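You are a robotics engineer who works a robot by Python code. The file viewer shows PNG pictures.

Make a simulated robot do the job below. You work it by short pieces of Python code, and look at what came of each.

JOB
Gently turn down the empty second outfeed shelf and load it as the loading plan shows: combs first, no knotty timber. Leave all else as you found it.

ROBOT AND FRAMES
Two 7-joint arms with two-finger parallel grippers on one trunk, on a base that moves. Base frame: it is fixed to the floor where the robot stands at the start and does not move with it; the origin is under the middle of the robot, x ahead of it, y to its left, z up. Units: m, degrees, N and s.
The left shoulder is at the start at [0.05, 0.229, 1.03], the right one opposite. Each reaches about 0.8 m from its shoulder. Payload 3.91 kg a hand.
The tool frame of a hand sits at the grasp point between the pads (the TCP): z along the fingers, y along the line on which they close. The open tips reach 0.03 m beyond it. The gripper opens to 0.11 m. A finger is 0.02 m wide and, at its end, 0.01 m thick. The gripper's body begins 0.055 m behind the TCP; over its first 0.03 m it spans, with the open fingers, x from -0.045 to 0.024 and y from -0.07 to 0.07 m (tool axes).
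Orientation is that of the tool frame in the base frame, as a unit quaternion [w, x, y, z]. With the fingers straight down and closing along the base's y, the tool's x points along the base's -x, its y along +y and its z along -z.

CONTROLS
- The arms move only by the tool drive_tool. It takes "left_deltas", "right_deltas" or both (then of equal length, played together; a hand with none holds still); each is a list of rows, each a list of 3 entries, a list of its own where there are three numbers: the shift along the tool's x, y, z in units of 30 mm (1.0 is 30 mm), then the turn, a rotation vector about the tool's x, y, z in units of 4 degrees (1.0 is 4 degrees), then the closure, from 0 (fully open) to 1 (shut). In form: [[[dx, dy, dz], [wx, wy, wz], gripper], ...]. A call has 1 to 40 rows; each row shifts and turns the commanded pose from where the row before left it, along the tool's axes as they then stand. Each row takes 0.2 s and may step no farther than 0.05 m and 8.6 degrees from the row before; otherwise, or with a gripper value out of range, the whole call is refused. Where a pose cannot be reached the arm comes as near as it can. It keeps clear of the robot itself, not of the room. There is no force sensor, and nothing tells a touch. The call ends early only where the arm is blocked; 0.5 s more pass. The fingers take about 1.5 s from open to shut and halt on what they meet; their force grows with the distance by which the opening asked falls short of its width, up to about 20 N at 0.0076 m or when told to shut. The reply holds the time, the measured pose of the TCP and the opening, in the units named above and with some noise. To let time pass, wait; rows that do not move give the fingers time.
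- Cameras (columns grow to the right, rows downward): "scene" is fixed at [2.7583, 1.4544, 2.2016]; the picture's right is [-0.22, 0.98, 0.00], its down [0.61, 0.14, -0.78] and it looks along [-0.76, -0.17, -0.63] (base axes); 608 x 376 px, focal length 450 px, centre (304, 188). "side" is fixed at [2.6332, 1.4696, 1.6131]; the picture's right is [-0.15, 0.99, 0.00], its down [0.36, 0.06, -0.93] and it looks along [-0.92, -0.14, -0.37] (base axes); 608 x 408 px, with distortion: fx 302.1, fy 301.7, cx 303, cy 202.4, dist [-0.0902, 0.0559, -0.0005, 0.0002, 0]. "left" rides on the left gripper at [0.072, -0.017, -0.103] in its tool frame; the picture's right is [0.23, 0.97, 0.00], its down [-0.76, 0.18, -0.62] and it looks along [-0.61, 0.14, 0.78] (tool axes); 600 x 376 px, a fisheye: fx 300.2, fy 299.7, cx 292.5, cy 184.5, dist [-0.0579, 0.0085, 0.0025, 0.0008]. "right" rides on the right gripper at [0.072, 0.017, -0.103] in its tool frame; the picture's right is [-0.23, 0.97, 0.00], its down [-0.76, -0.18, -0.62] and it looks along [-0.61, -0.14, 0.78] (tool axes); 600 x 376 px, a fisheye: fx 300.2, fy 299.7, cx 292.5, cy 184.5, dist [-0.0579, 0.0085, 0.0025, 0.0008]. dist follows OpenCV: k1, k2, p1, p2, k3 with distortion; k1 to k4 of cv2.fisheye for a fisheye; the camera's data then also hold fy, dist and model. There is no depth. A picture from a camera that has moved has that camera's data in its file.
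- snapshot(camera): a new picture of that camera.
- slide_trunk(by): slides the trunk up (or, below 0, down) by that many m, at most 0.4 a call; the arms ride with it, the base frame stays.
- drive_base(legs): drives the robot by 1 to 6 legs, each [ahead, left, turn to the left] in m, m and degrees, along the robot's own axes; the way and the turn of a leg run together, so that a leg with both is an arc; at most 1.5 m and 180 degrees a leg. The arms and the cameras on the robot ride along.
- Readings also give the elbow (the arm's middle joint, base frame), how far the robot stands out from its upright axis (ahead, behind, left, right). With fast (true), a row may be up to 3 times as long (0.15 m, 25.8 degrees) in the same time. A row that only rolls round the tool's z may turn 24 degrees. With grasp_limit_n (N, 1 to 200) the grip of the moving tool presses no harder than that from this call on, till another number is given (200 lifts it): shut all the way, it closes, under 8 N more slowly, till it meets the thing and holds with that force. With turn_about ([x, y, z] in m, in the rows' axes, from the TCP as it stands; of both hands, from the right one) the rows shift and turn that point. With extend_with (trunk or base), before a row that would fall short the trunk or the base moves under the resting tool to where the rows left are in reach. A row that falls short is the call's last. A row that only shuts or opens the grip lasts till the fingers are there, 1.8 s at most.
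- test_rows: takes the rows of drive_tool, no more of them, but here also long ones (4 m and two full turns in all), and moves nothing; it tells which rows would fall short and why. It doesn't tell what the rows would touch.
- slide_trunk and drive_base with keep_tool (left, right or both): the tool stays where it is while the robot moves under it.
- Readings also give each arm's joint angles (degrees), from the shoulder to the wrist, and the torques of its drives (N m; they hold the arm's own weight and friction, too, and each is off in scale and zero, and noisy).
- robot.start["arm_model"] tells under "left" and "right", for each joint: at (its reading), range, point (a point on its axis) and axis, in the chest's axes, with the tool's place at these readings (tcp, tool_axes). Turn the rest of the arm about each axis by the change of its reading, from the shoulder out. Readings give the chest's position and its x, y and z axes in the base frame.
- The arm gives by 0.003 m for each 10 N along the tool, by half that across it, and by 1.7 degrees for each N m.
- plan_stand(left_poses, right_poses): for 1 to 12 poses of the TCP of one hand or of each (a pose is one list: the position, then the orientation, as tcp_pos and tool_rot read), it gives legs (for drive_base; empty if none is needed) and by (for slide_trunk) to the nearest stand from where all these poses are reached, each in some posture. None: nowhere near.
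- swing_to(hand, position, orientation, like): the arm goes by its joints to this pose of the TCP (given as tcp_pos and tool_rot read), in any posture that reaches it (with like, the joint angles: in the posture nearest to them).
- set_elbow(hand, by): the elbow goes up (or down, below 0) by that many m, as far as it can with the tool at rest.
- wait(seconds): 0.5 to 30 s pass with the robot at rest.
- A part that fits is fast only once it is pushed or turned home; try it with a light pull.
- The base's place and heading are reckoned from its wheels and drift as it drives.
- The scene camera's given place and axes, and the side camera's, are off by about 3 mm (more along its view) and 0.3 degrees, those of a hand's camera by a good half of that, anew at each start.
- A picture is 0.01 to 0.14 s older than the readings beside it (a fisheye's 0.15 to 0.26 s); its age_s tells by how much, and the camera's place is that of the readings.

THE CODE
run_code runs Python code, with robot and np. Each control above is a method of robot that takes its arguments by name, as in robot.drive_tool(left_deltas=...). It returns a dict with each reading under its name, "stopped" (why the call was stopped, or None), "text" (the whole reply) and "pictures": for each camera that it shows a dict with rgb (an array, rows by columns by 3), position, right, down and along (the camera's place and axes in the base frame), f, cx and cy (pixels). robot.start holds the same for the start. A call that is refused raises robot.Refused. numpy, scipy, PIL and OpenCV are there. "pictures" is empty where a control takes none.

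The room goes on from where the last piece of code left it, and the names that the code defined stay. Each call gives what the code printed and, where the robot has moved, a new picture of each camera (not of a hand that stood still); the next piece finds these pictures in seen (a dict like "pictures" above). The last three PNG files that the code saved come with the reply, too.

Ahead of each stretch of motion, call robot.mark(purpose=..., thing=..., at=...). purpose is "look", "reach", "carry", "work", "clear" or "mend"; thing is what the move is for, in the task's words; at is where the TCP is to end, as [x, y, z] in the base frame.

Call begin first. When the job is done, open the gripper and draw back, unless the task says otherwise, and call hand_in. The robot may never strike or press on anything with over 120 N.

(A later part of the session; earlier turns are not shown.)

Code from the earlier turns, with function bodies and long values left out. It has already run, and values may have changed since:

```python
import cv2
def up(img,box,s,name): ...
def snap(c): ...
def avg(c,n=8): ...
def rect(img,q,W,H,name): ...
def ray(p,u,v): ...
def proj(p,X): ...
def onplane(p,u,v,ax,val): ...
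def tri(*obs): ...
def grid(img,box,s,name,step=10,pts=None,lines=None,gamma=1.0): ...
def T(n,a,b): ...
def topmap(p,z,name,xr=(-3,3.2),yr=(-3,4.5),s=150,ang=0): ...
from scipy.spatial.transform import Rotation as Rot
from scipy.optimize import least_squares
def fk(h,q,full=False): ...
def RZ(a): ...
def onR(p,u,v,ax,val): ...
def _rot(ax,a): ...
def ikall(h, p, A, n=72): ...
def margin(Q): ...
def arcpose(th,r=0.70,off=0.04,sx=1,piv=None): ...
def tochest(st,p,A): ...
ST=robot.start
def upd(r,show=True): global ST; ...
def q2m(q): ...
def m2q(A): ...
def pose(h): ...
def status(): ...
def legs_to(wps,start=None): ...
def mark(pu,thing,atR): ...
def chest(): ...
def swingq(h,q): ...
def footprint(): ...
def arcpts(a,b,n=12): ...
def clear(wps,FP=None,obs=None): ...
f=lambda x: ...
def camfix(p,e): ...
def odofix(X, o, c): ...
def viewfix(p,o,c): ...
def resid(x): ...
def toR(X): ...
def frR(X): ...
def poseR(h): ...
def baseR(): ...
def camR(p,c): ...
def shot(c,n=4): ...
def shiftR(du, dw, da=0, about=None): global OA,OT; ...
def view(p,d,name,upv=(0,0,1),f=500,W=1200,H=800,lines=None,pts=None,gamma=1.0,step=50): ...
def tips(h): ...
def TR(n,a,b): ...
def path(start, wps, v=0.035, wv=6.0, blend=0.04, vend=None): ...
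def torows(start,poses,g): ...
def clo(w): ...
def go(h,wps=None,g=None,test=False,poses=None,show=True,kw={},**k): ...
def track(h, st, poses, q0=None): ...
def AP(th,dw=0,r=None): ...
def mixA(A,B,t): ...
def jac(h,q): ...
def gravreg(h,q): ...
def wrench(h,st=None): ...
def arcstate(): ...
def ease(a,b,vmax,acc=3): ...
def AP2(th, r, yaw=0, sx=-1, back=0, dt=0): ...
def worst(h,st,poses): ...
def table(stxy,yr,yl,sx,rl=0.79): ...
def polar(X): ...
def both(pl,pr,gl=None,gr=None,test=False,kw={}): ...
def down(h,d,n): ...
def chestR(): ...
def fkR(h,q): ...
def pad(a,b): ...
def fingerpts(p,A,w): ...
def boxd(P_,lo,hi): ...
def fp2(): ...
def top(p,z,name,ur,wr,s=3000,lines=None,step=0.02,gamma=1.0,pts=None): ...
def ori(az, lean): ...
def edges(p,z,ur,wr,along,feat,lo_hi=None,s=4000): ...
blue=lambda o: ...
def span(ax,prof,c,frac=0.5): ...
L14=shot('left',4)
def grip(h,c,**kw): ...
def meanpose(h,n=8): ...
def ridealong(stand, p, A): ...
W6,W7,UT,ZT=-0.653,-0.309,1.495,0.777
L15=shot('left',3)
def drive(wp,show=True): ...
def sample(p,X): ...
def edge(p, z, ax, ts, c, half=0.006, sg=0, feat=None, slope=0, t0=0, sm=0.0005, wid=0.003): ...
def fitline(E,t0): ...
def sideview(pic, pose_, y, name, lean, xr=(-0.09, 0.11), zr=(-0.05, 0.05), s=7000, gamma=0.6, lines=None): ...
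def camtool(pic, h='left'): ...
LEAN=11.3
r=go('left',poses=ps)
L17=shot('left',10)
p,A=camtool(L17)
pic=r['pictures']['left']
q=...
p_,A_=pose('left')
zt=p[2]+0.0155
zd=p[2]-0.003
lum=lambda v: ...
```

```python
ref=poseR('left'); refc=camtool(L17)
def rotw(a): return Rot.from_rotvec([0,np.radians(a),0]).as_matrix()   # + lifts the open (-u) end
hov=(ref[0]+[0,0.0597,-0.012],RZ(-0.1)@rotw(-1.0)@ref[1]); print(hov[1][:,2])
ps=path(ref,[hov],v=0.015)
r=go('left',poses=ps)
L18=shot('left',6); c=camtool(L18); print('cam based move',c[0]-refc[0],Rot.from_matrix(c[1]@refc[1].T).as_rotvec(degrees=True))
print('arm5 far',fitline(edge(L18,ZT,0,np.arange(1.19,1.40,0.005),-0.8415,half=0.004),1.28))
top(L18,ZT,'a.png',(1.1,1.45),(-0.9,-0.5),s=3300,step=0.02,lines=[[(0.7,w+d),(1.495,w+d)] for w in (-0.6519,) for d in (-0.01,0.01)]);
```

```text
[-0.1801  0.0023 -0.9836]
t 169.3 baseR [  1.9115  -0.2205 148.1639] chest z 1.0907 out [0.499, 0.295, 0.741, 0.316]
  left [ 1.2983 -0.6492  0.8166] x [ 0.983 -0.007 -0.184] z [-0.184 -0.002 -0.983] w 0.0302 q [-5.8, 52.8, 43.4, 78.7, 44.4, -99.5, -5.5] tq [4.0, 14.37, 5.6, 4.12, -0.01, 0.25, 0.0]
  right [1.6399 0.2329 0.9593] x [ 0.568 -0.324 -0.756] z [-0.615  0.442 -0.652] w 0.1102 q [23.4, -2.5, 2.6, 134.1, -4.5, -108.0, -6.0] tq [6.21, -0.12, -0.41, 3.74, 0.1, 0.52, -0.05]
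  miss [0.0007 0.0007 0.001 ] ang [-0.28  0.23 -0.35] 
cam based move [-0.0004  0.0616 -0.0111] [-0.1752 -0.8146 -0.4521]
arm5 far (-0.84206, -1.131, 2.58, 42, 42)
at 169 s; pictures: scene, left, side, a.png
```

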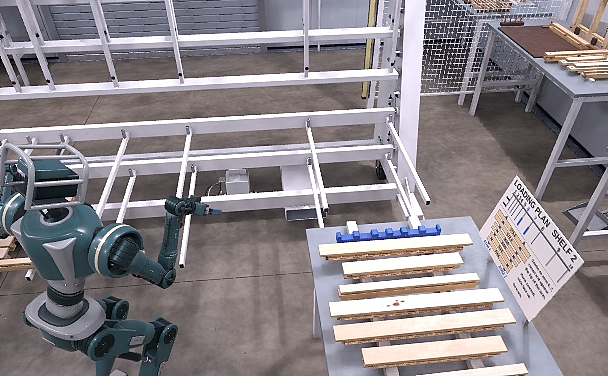

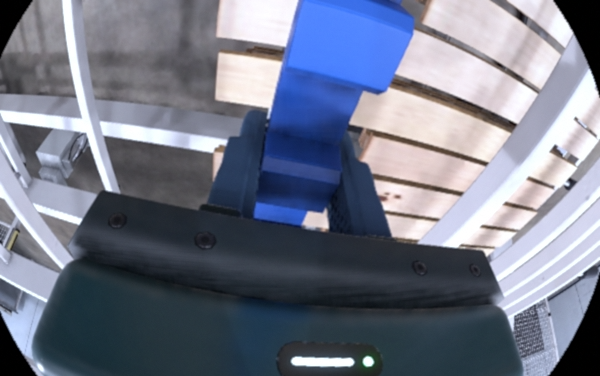

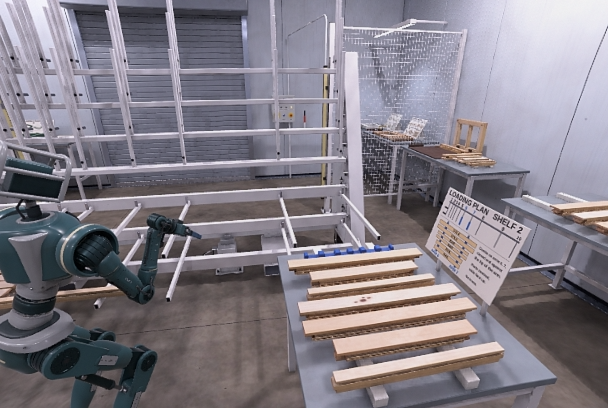

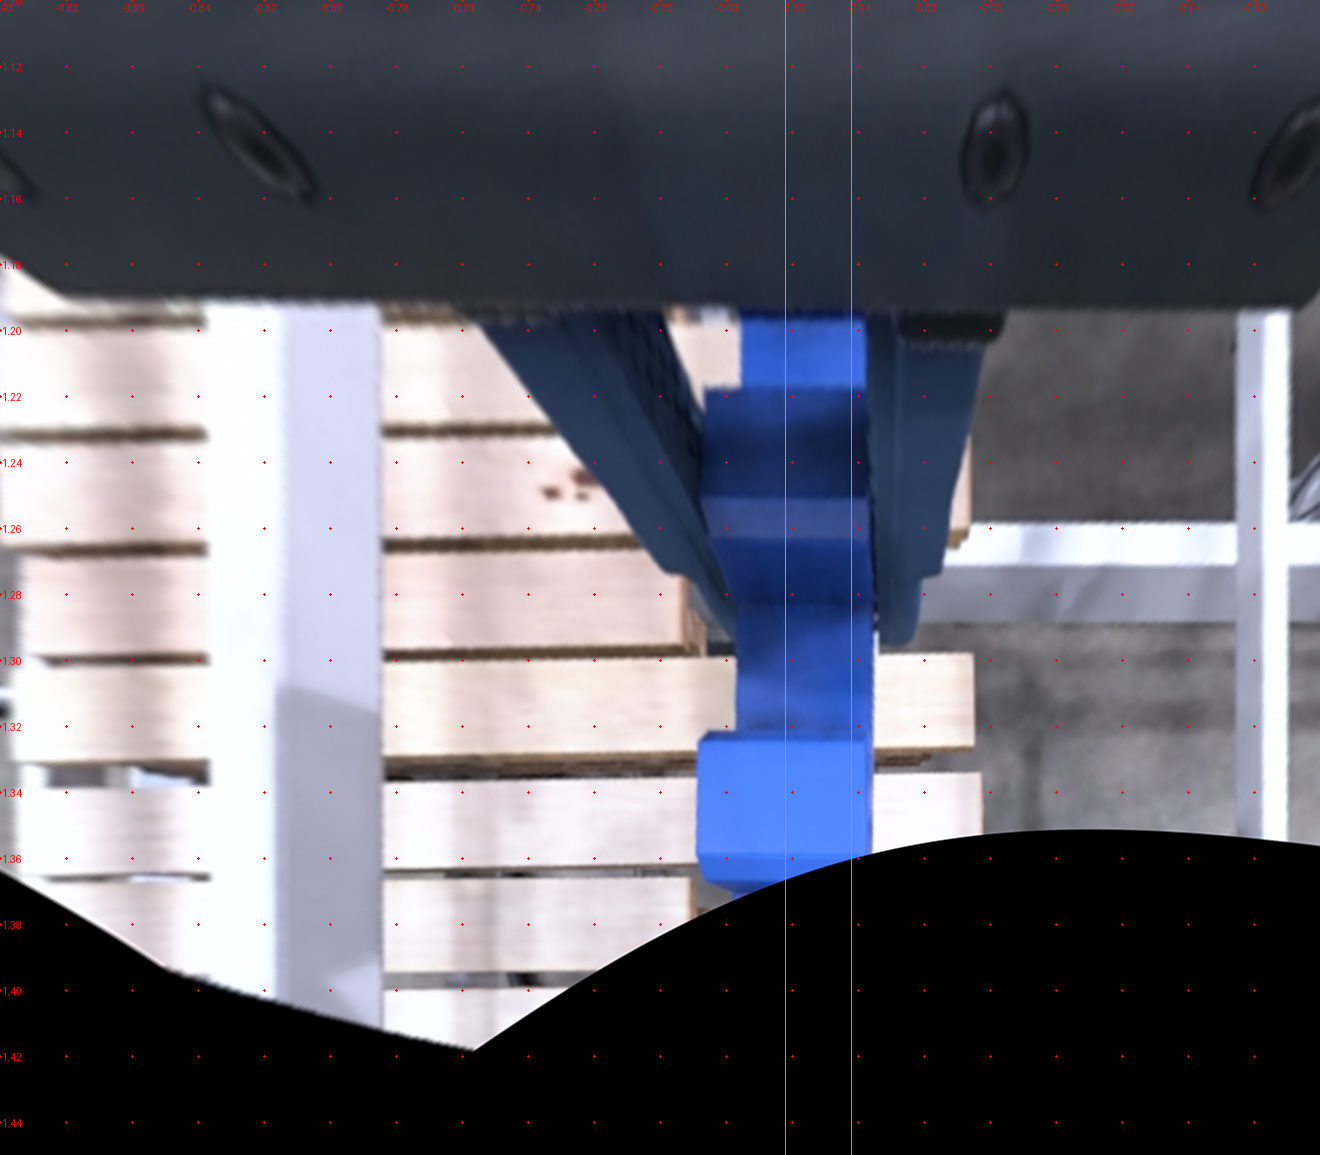

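```python
def epts(p,z,ax,ts,c,**k):
    E=edge(p,z,ax,ts,c,**k); t0=E[:,0].mean(); kk=np.ones(len(E),bool)
    for i in range(4):
        co=np.polyfit(E[kk,0]-t0,E[kk,1],1); res_=E[:,1]-np.polyval(co,E[:,0]-t0); kk=abs(res_)<max(2.2*np.std(res_[kk]),0.00015)
    X=np.zeros((kk.sum(),3)); X[:,ax]=E[kk,0]; X[:,1-ax]=E[kk,1]; X[:,2]=z
    print('   ',ax,round(co[1],5),round(np.degrees(co[0]),2),round(np.std(res_[kk])*1000,2),kk.sum(),len(E)); d=X-p['position']; return d/np.linalg.norm(d,axis=1)[:,None]
def lineBA(views,lines,sp=0.001,sr=0.2,fix0=True):
    # lines: (axis, lateral, z, sigma_z, sigma_dir, {view: rays})
    nv=len(views)
    def res(x):
        out=[]; V=x[:6*nv].reshape(nv,6); Lp=x[6*nv:].reshape(-1,4)
        for i in range(nv): out+= [V[i,:3]/(sr if i or not fix0 else 1e-3),V[i,3:]/(sp if i or not fix0 else 1e-6)]
        for (ax,c,z,sz,sd,obs),(dc,dz,dy,dp) in zip(lines,Lp):
            P0=np.zeros(3); P0[ax]=views[0]['position'][ax]; P0[1-ax]=c+dc; P0[2]=z+dz; d=np.zeros(3); d[ax]=1; d[1-ax]=np.radians(dy); d[2]=np.radians(dp)
            out.append([dc/0.05,dz/sz,dy/sd,dp/0.4])
            for i,Rr in obs.items():
                n=np.cross(P0-views[i]['position']-V[i,3:],d); n/=np.linalg.norm(n)
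                out.append(Rot.from_rotvec(np.radians(V[i,:3])).apply(Rr)@n/0.0008/np.sqrt(max(1,len(Rr)/4)))
        return np.concatenate([np.ravel(o) for o in out])
    so=least_squares(res,np.zeros(6*nv+4*len(lines)),x_scale='jac'); C=np.linalg.inv(so.jac.T@so.jac); sd=np.sqrt(np.diag(C))
    print('cost',so.cost)
    for i in range(nv): print('view',i,so.x[6*i:6*i+3].round(3),(so.x[6*i+3:6*i+6]*1000).round(2),'+-',sd[6*i:6*i+3].round(2),(sd[6*i+3:6*i+6]*1000).round(2))
    for l,q in zip(lines,so.x[6*nv:].reshape(-1,4)): print(l[0],round(l[1]+q[0],4),round(l[2]+q[1],4),q[2:].round(2))
    return so.x[:6*nv].reshape(nv,6)
top(L17,0.6,'a.png',(0.75,1.45),(-1.2,-0.1),s=1300,step=0.05); top(L18,0.6,'b.png',(0.75,1.45),(-1.2,-0.1),s=1300,step=0.05);
```

```text
at 169 s; pictures: a.png, b.png
```

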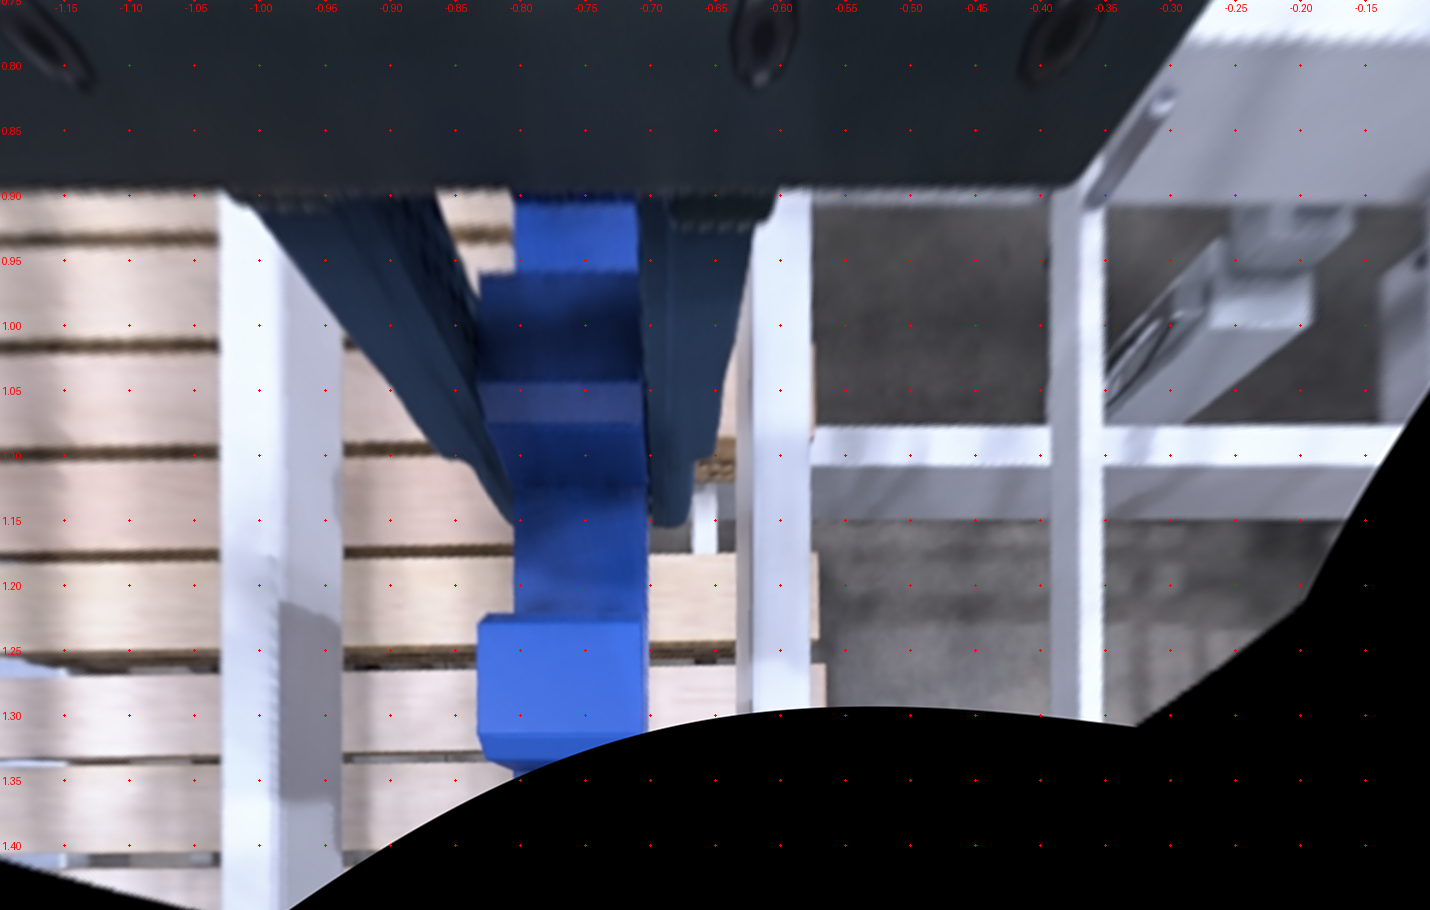

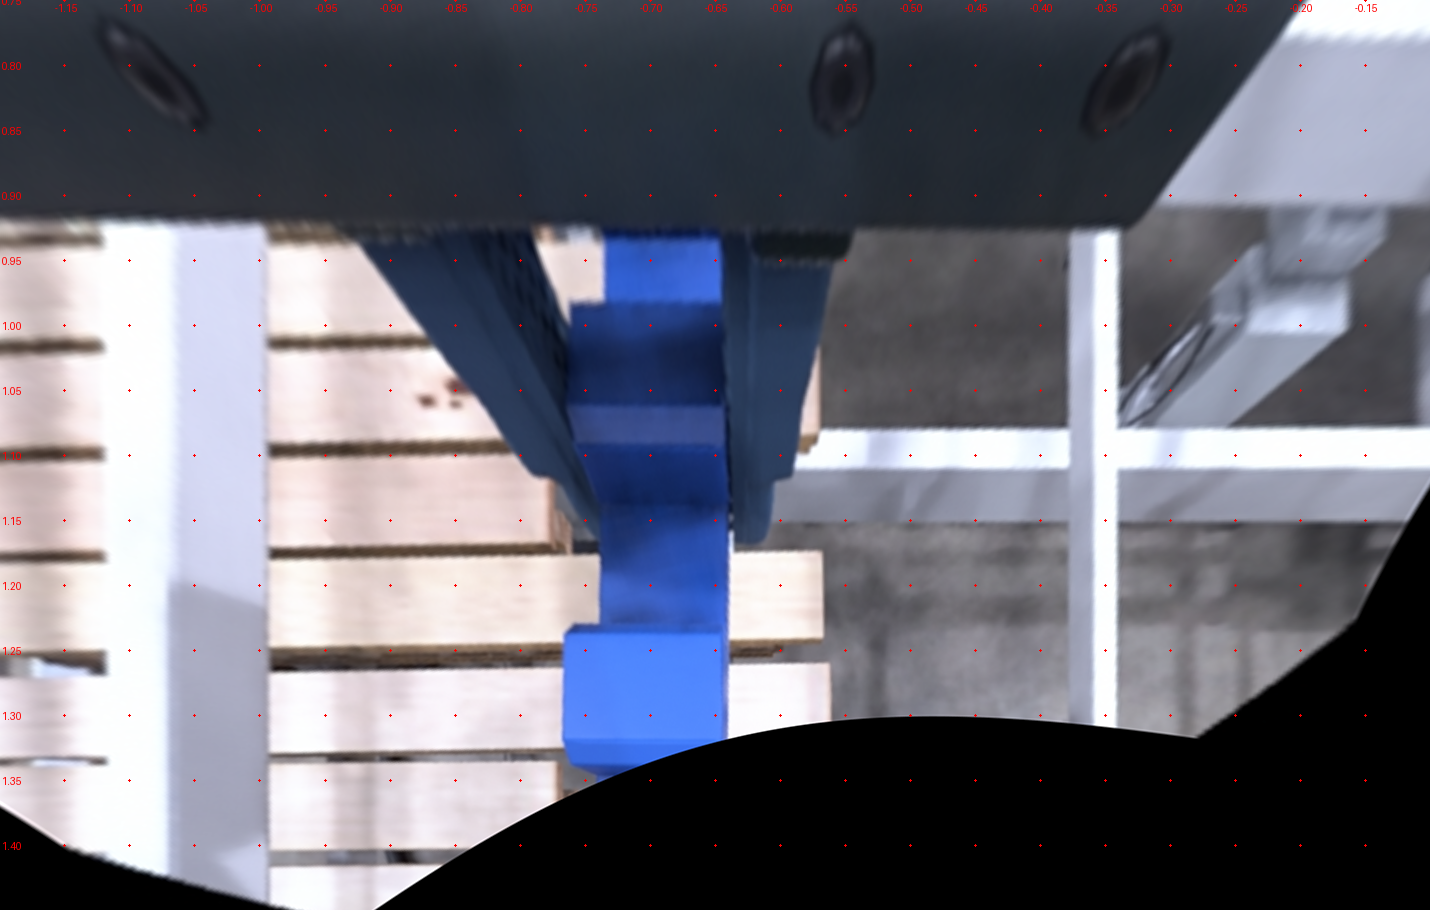

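```python
ar=np.arange; Vs=[L17,L18]
lines=[
(0,-0.8415,ZT,0.003,0.4,{0:epts(L17,ZT,0,ar(1.185,1.41,0.005),-0.8415,half=0.003),1:epts(L18,ZT,0,[1.198,1.199,1.231,1.232,1.265,1.266,1.299,1.30,1.332,1.334,1.336,1.365],-0.837,half=0.003,wid=0.0008,sg=1)}),
(0,-0.822,ZT-0.03,0.003,0.4,{0:epts(L17,ZT-0.03,0,ar(1.19,1.40,0.005),-0.8235,half=0.003),1:epts(L18,ZT,0,ar(1.20,1.40,0.005),-0.7845,half=0.003)}),
(0,-0.299,0.549,0.004,0.4,{0:epts(L17,0.6,0,np.r_[ar(0.93,1.03,0.01),ar(1.16,1.29,0.01)],-0.351,half=0.006,sg=-1),1:epts(L18,0.6,0,np.r_[ar(0.94,1.04,0.01),ar(1.16,1.29,0.01)],-0.34,half=0.006,sg=-1)}),
(0,-0.319,0.519,0.004,0.4,{0:epts(L17,0.6,0,np.r_[ar(0.97,1.07,0.01),ar(1.16,1.29,0.01)],-0.392,half=0.006,sg=1),1:epts(L18,0.6,0,np.r_[ar(0.97,1.07,0.01),ar(1.16,1.29,0.01)],-0.377,half=0.006,sg=1)}),
(0,-0.57,0.6,0.006,2,{0:epts(L17,0.6,0,ar(1.182,1.238,0.005),-0.571,half=0.004,sg=-1),1:epts(L18,0.6,0,ar(1.182,1.238,0.005),-0.568,half=0.004,sg=-1)}),
(1,1.18,0.6,0.006,2,{0:epts(L17,0.6,1,np.r_[ar(-1.2,-1.04,0.01),ar(-0.93,-0.82,0.01),ar(-0.695,-0.675,0.01)],1.178,half=0.008,sg=1),1:epts(L18,0.6,1,np.r_[ar(-1.2,-1.13,0.01),ar(-0.98,-0.75,0.01),ar(-0.63,-0.575,0.01)],1.178,half=0.008,sg=1)}),
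(1,0.80,0.32,0.03,0.4,{0:epts(L17,0.6,1,np.r_[ar(-0.56,-0.40,0.01),ar(-0.28,-0.13,0.01)],1.078,half=0.008,sg=1),1:epts(L18,0.6,1,np.r_[ar(-0.56,-0.39,0.01),ar(-0.26,-0.11,0.01)],1.079,half=0.008,sg=1)}),
]
cor=lineBA(Vs,lines,sp=0.0015,sr=0.25)
```

```text
0 -0.84119 0.23 0.13 43 45
    0 -0.83713 0.37 0.13 12 12
    0 -0.82373 0.1 0.43 40 42
    0 -0.78388 -0.0 0.16 31 40
    0 -0.35184 -0.17 0.15 22 24
    0 -0.3408 -0.26 0.16 25 25
    0 -0.39221 0.17 0.21 20 25
    0 -0.37823 0.04 0.25 24 25
    0 -0.57041 0.67 0.07 12 12
    0 -0.5672 0.83 0.1 12 12
    1 1.18044 -0.84 0.12 26 30
    1 1.17849 -0.91 0.12 33 37
    1 1.07737 -0.08 0.49 33 33
    1 1.0794 -0.19 0.34 30 34
cost 12.600131196646878
view 0 [ 0.  0. -0.] [-0.  0. -0.] +- [0. 0. 0.] [0. 0. 0.]
view 1 [-0.23  -0.09   0.059] [ 0.65 -1.4   0.65] +- [0.09 0.07 0.07] [0.76 0.98 0.57]
0 -0.841 0.7768 [ 0.1  -0.12]
0 -0.8249 0.7454 [0.13 0.12]
0 -0.2962 0.548 [-0.08 -0.06]
0 -0.3152 0.5203 [0.13 0.04]
0 -0.5671 0.5979 [0.76 0.03]
1 1.176 0.6 [-0.81  0.02]
1 0.8041 0.3235 [-0.02  0.02]
at 169 s; pictures: none, as the robot has not moved
```

```python
def inhand(a,b,box=(285,0,415,215)):
    # shift of the held thing between two hand pictures, by the blue mask's rows
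    m=lambda p:np.clip(blue(p['rgb'].astype(float))[box[1]:box[3],box[0]:box[2]]-60,0,40).astype(np.float32)
    return np.round(cv2.phaseCorrelate(m(a)[:110],m(b)[:110])[0],2)
s=poseR('left'); A1=RZ(0.28)@Rot.from_rotvec([np.radians(0.3),0,0]).as_matrix()@s[1]
ps=[(s[0]+[0,0,-d],A1) for d in (0.002,0.005,0.008,0.011,0.014,0.017,0.019)]
r=go('left',poses=ps); wrench('left')
L19=shot('left',4); print(inhand(L18,L19))
grid(np.hstack([L18['rgb'][:240,220:430],L19['rgb'][:240,220:430]]),(0,0,420,240),3.5,'a.png',step=20,gamma=0.6)
```

```text
t 171.0 baseR [  1.9115  -0.2205 148.1639] chest z 1.0907 out [0.499, 0.295, 0.742, 0.316]
  left [ 1.2977 -0.6521  0.7972] x [ 0.985  0.002 -0.173] z [-0.173  0.006 -0.985] w 0.0302 q [-5.5, 51.8, 42.2, 76.5, 43.9, -97.5, -5.9] tq [4.72, 14.88, 4.85, 3.94, 0.13, 0.26, 0.0]
  right [1.6399 0.2329 0.9593] x [ 0.568 -0.324 -0.756] z [-0.615  0.442 -0.652] w 0.1102 q [23.4, -2.5, 2.6, 134.1, -4.5, -108.0, -6.0] tq [6.3, -0.3, -0.08, 3.7, 0.04, 0.58, -0.08]
  miss [-0.0007 -0.0029 -0.0004] ang [ 0.21 -0.66  0.13] 
  force on hand room [ 1.3  1.1 -3.4] tool [ 1.9 -1.1  3.1] moment tool [-0.57 -0.19  0.  ]
[0.49 0.14]
at 171 s; pictures: scene, left, side, a.png
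```

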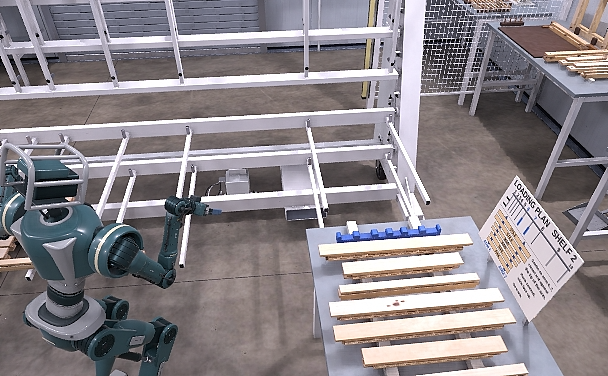

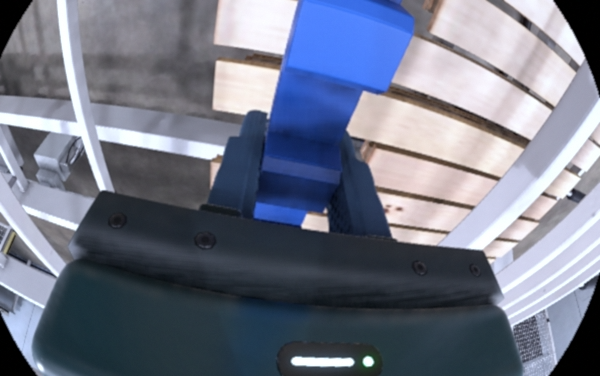

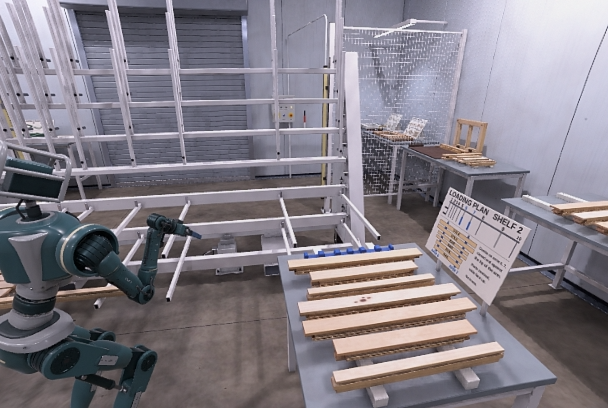

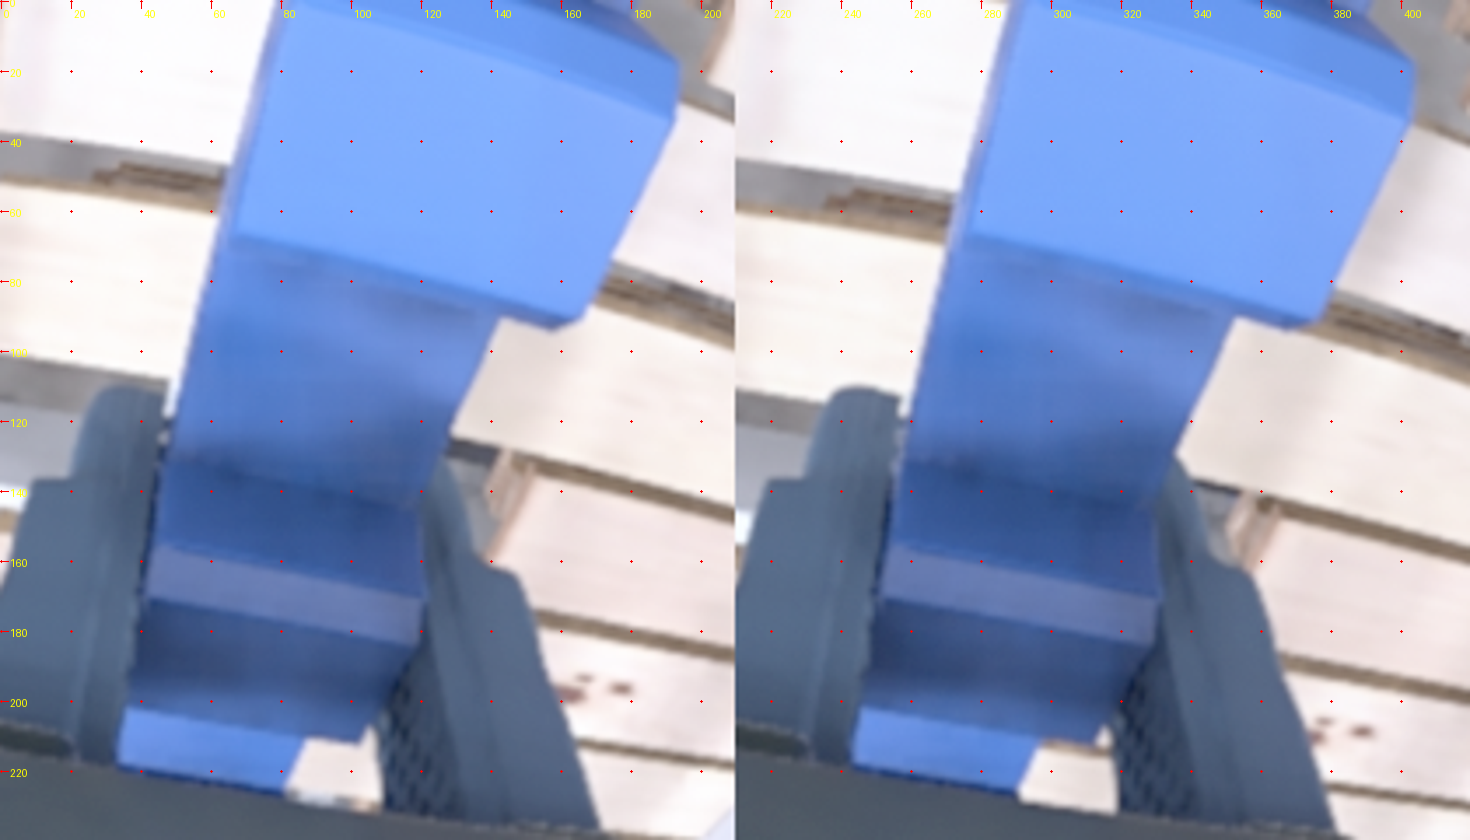

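```python
s=poseR('left')
ps=[(s[0]+[0,0.001*k,-0.011*k],rotw(1.7*k)@s[1]) for k in (0.15,0.35,0.55,0.75,0.9,1.0)]
r=go('left',poses=ps); wrench('left')
L20=shot('left',4); print(inhand(L18,L20)); S20=shot('scene',4)
sideview(L20,camtool(L20),0.015,'a.png',LEAN);
grid(S20['rgb'],(0,130,120,260),7,'b.png')
```

```text
t 172.4 baseR [  1.9114  -0.2206 148.1639] chest z 1.0902 out [0.499, 0.295, 0.741, 0.315]
  left [ 1.2961 -0.65    0.7871] x [ 0.979  0.001 -0.202] z [-0.202 -0.003 -0.979] w 0.0302 q [-6.4, 50.2, 42.4, 77.3, 42.8, -94.8, -6.1] tq [5.19, 12.63, 3.94, 4.66, 1.12, 0.41, 0.06]
  right [1.6397 0.2331 0.9598] x [ 0.569 -0.323 -0.756] z [-0.616  0.442 -0.652] w 0.1102 q [23.4, -2.5, 2.6, 134.1, -4.5, -108.0, -6.0] tq [6.0, -0.15, -0.75, 3.74, 0.03, 0.6, -0.02]
  miss [-0.0016  0.0011  0.0009] ang [-0.53  0.02  0.08] 
  force on hand room [ 2.  -3.6 -1.4] tool [2.2 3.6 0.9] moment tool [-0.67 -0.02  0.06]
[ 0.48 -0.01]
at 172 s; pictures: scene, left, side, a.png, b.png
```

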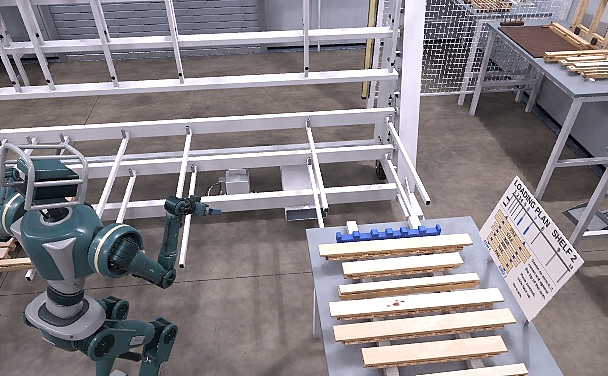

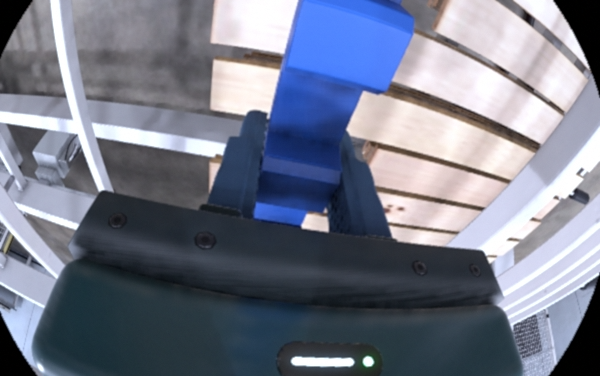

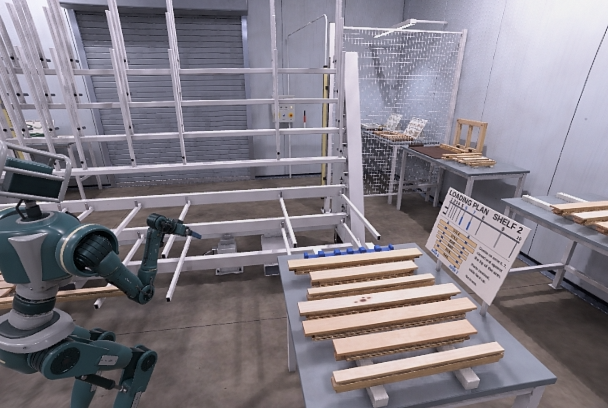

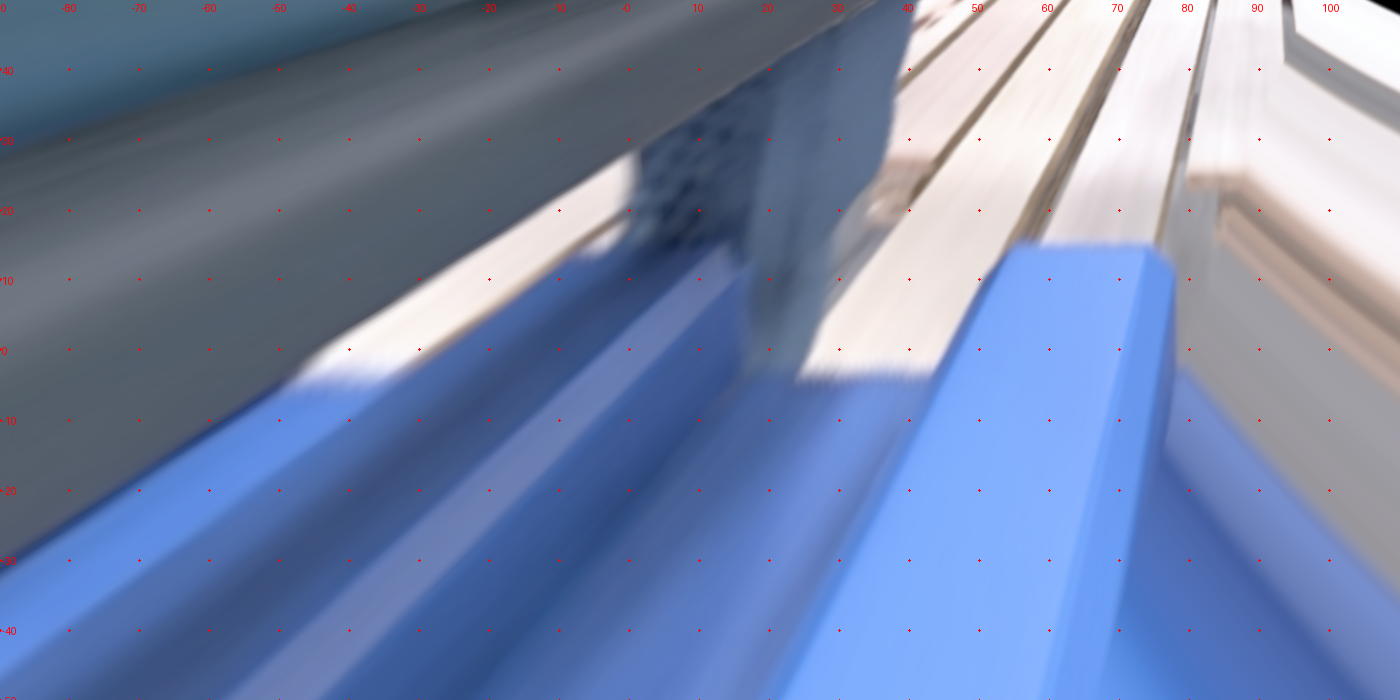

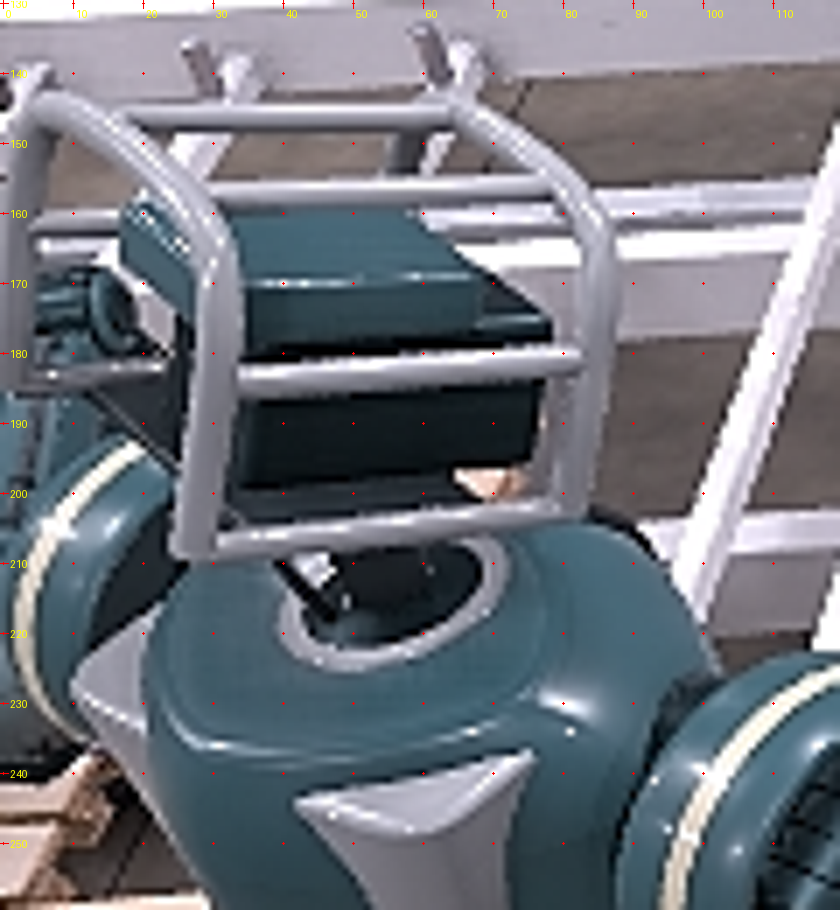

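```python
mark('work','comb',[1.274,W6,0.787])
s=poseR('left')
ps=[(s[0]+[-d,-0.001,0],s[1]) for d in (0.003,0.008,0.013,0.018,0.022,0.025,0.027)]
r=go('left',poses=ps); wrench('left')
L21=shot('left',4); print(inhand(L20,L21))
```

```text
t 174.1 baseR [  1.9117  -0.2205 148.1639] chest z 1.091 out [0.499, 0.295, 0.753, 0.316]
  left [ 1.2747 -0.6511  0.7863] x [ 0.98   0.002 -0.201] z [-0.201  0.001 -0.98 ] w 0.0302 q [-0.6, 52.9, 37.1, 70.4, 43.0, -92.6, -7.1] tq [8.11, 17.21, 5.01, 4.88, 0.27, 2.33, -0.07]
  right [1.6407 0.2334 0.96  ] x [ 0.567 -0.323 -0.757] z [-0.617  0.443 -0.651] w 0.1102 q [23.4, -2.5, 2.6, 134.1, -4.5, -108.0, -6.0] tq [6.07, -0.09, -0.4, 3.54, 0.07, 0.55, -0.03]
  miss [ 0.0056 -0.0001 -0.0008] ang [ 0.22 -0.04 -0.02] 
  force on hand room [13.   2.2 -2.4] tool [13.2 -2.2 -0.3] moment tool [-0.65 -0.28 -0.07]
[0.4  0.23]
at 174 s; pictures: scene, left, side
```

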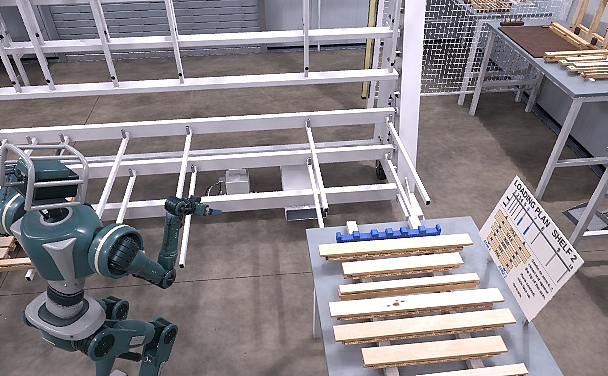

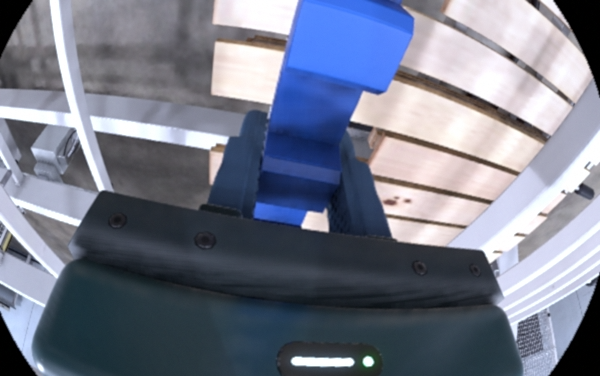

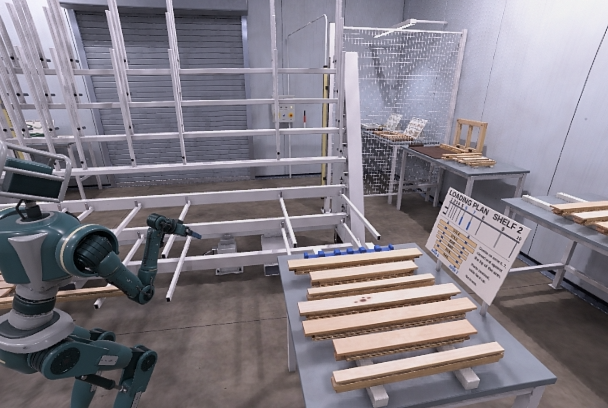

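```python
C6=camtool(L21); seat=poseR('left')
standp=(1.96,0.33,76); g2=np.array([1.768,0.994,0.860]); A2=ori(90,10)
hv=(g2+[0,-0.03,0.11],A2); pn,An=ridealong(standp,*hv); print(pn)
mark('clear','comb',pn)
grip('left',clo(0.056))
s=poseR('left'); ps=path(s,[(s[0]+[0.012,0,0.075],s[1],0.8),(s[0]+[0.0,0.08,0.16],s[1]),(pn,An)],v=0.042)
r=go('left',poses=ps); print(toR(ST['left_elbow']))
L22=shot('left',6)
view(L22,np.array([1.2,W6,0.79])-L22['position'],'a.png',f=1300,W=1400,H=700);
```

```text
[ 1.2493 -0.2091  0.97  ]
  grip 0.0558
t 178.8 baseR [  1.9115  -0.2205 148.1639] chest z 1.0877 out [0.606, 0.295, 0.503, 0.316]
  left [ 1.2498 -0.2105  0.9705] x [ 0.939 -0.302 -0.167] z [-0.158  0.054 -0.986] w 0.0558 q [75.1, 43.5, -51.1, 77.0, 65.2, -106.9, 37.2] tq [13.37, 1.16, 5.85, 1.09, -0.1, 0.22, 0.0]
  right [1.6404 0.2339 0.9604] x [ 0.571 -0.324 -0.754] z [-0.615  0.439 -0.654] w 0.1102 q [24.0, -2.5, 2.6, 134.1, -4.6, -108.5, -6.0] tq [5.65, -0.1, -0.32, 3.52, 0.09, 0.57, -0.01]
  miss [ 0.0004 -0.0014  0.0005] ang [ 0.06 -0.4  -0.01] 
[ 1.4463 -0.4449  1.0391]
at 179 s; pictures: scene, left, side, a.png
```

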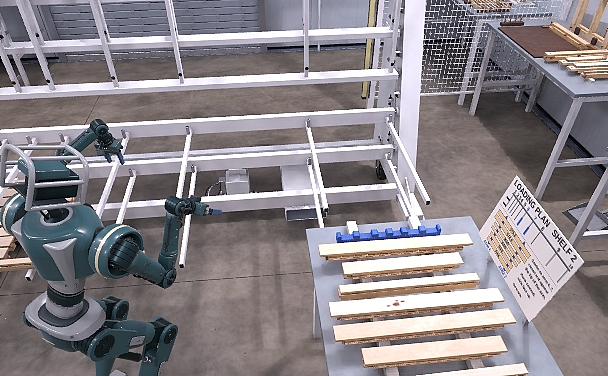

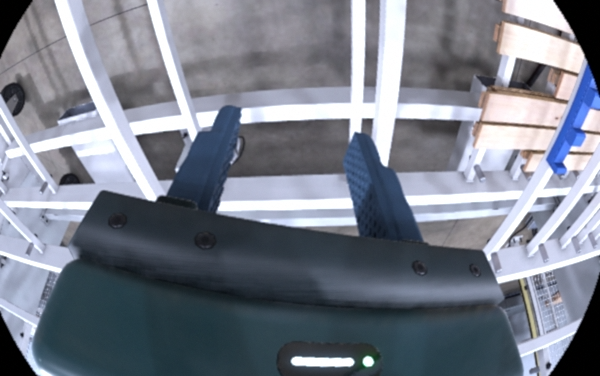

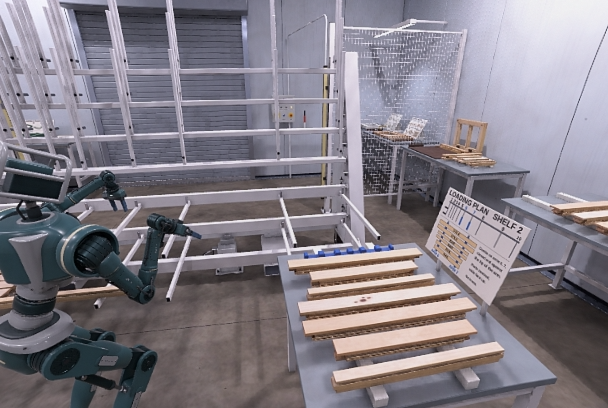

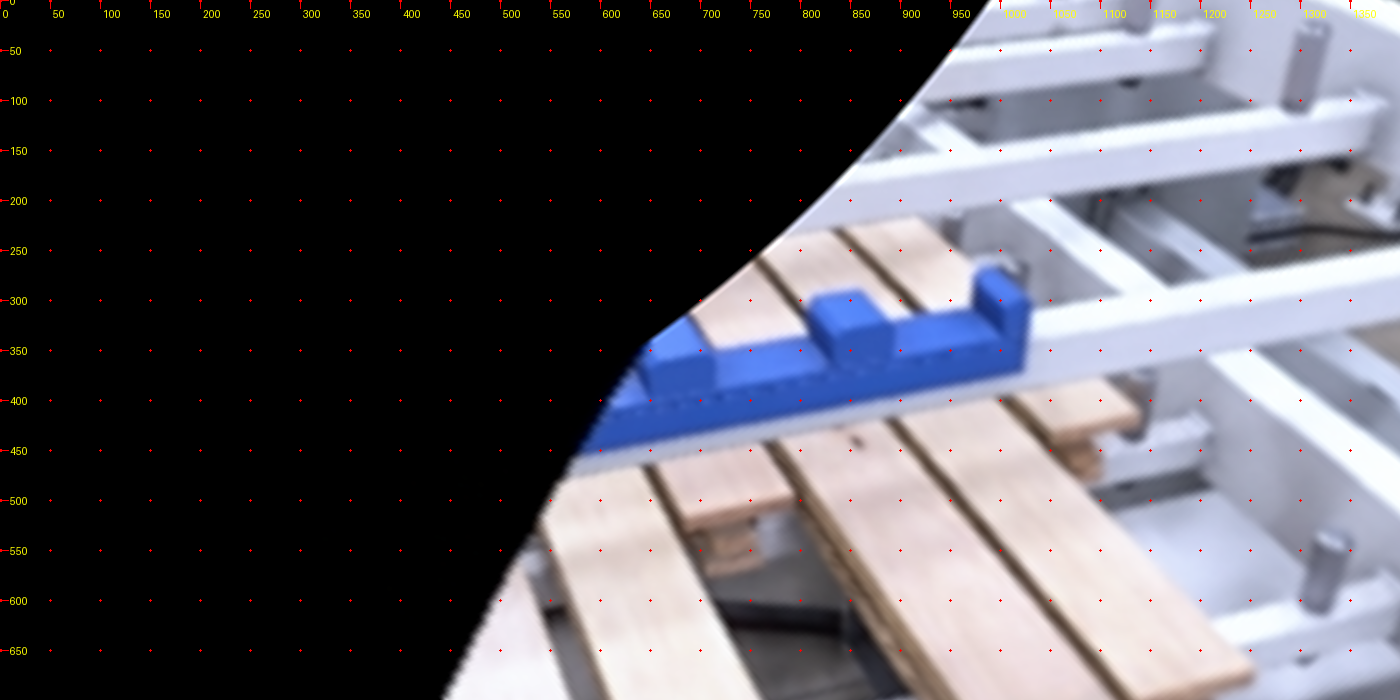

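```python
mark('reach','comb',g2)
drive([(1.97,0.03,113),standp])
L23=shot('left',6); S23=shot('scene',6)
top(L23,0.8735,'a.png',(1.62,1.98),(0.86,1.26),s=3400,lines=[[(1.768+d,0.8),(1.768+d,1.3)] for d in (-0.015,0.015)]);
grid(S23['rgb'],(0,150,130,260),9,'b.png',lines=[proj(S23,[(1.052,W6+0.015,0.762),(1.5,W6+0.015,0.762),(1.5,W6+0.015,0.797),(1.5,W6-0.015,0.797),(1.5,W6-0.015,0.762)])])
```

```text
t 183.2 baseR [ 1.9633  0.3266 75.7639] chest z 1.0885 out [0.606, 0.295, 0.502, 0.316]
  left [1.7747 0.9569 0.9709] x [-0.007 -0.985 -0.171] z [ 0.003  0.171 -0.985] w 0.0558 q [75.1, 43.5, -51.1, 77.1, 65.2, -106.8, 37.3] tq [13.1, 1.17, 6.15, 1.51, 0.02, 0.2, -0.01]
  right [2.3135 0.7196 0.9606] x [-0.14  -0.64  -0.756] z [ 0.239  0.719 -0.653] w 0.1102 q [24.0, -2.5, 2.6, 134.1, -4.6, -108.6, -6.0] tq [5.98, 0.74, -0.23, 3.6, -0.02, 0.59, -0.02]
at 183 s; pictures: scene, right, left, side, a.png, b.png
```

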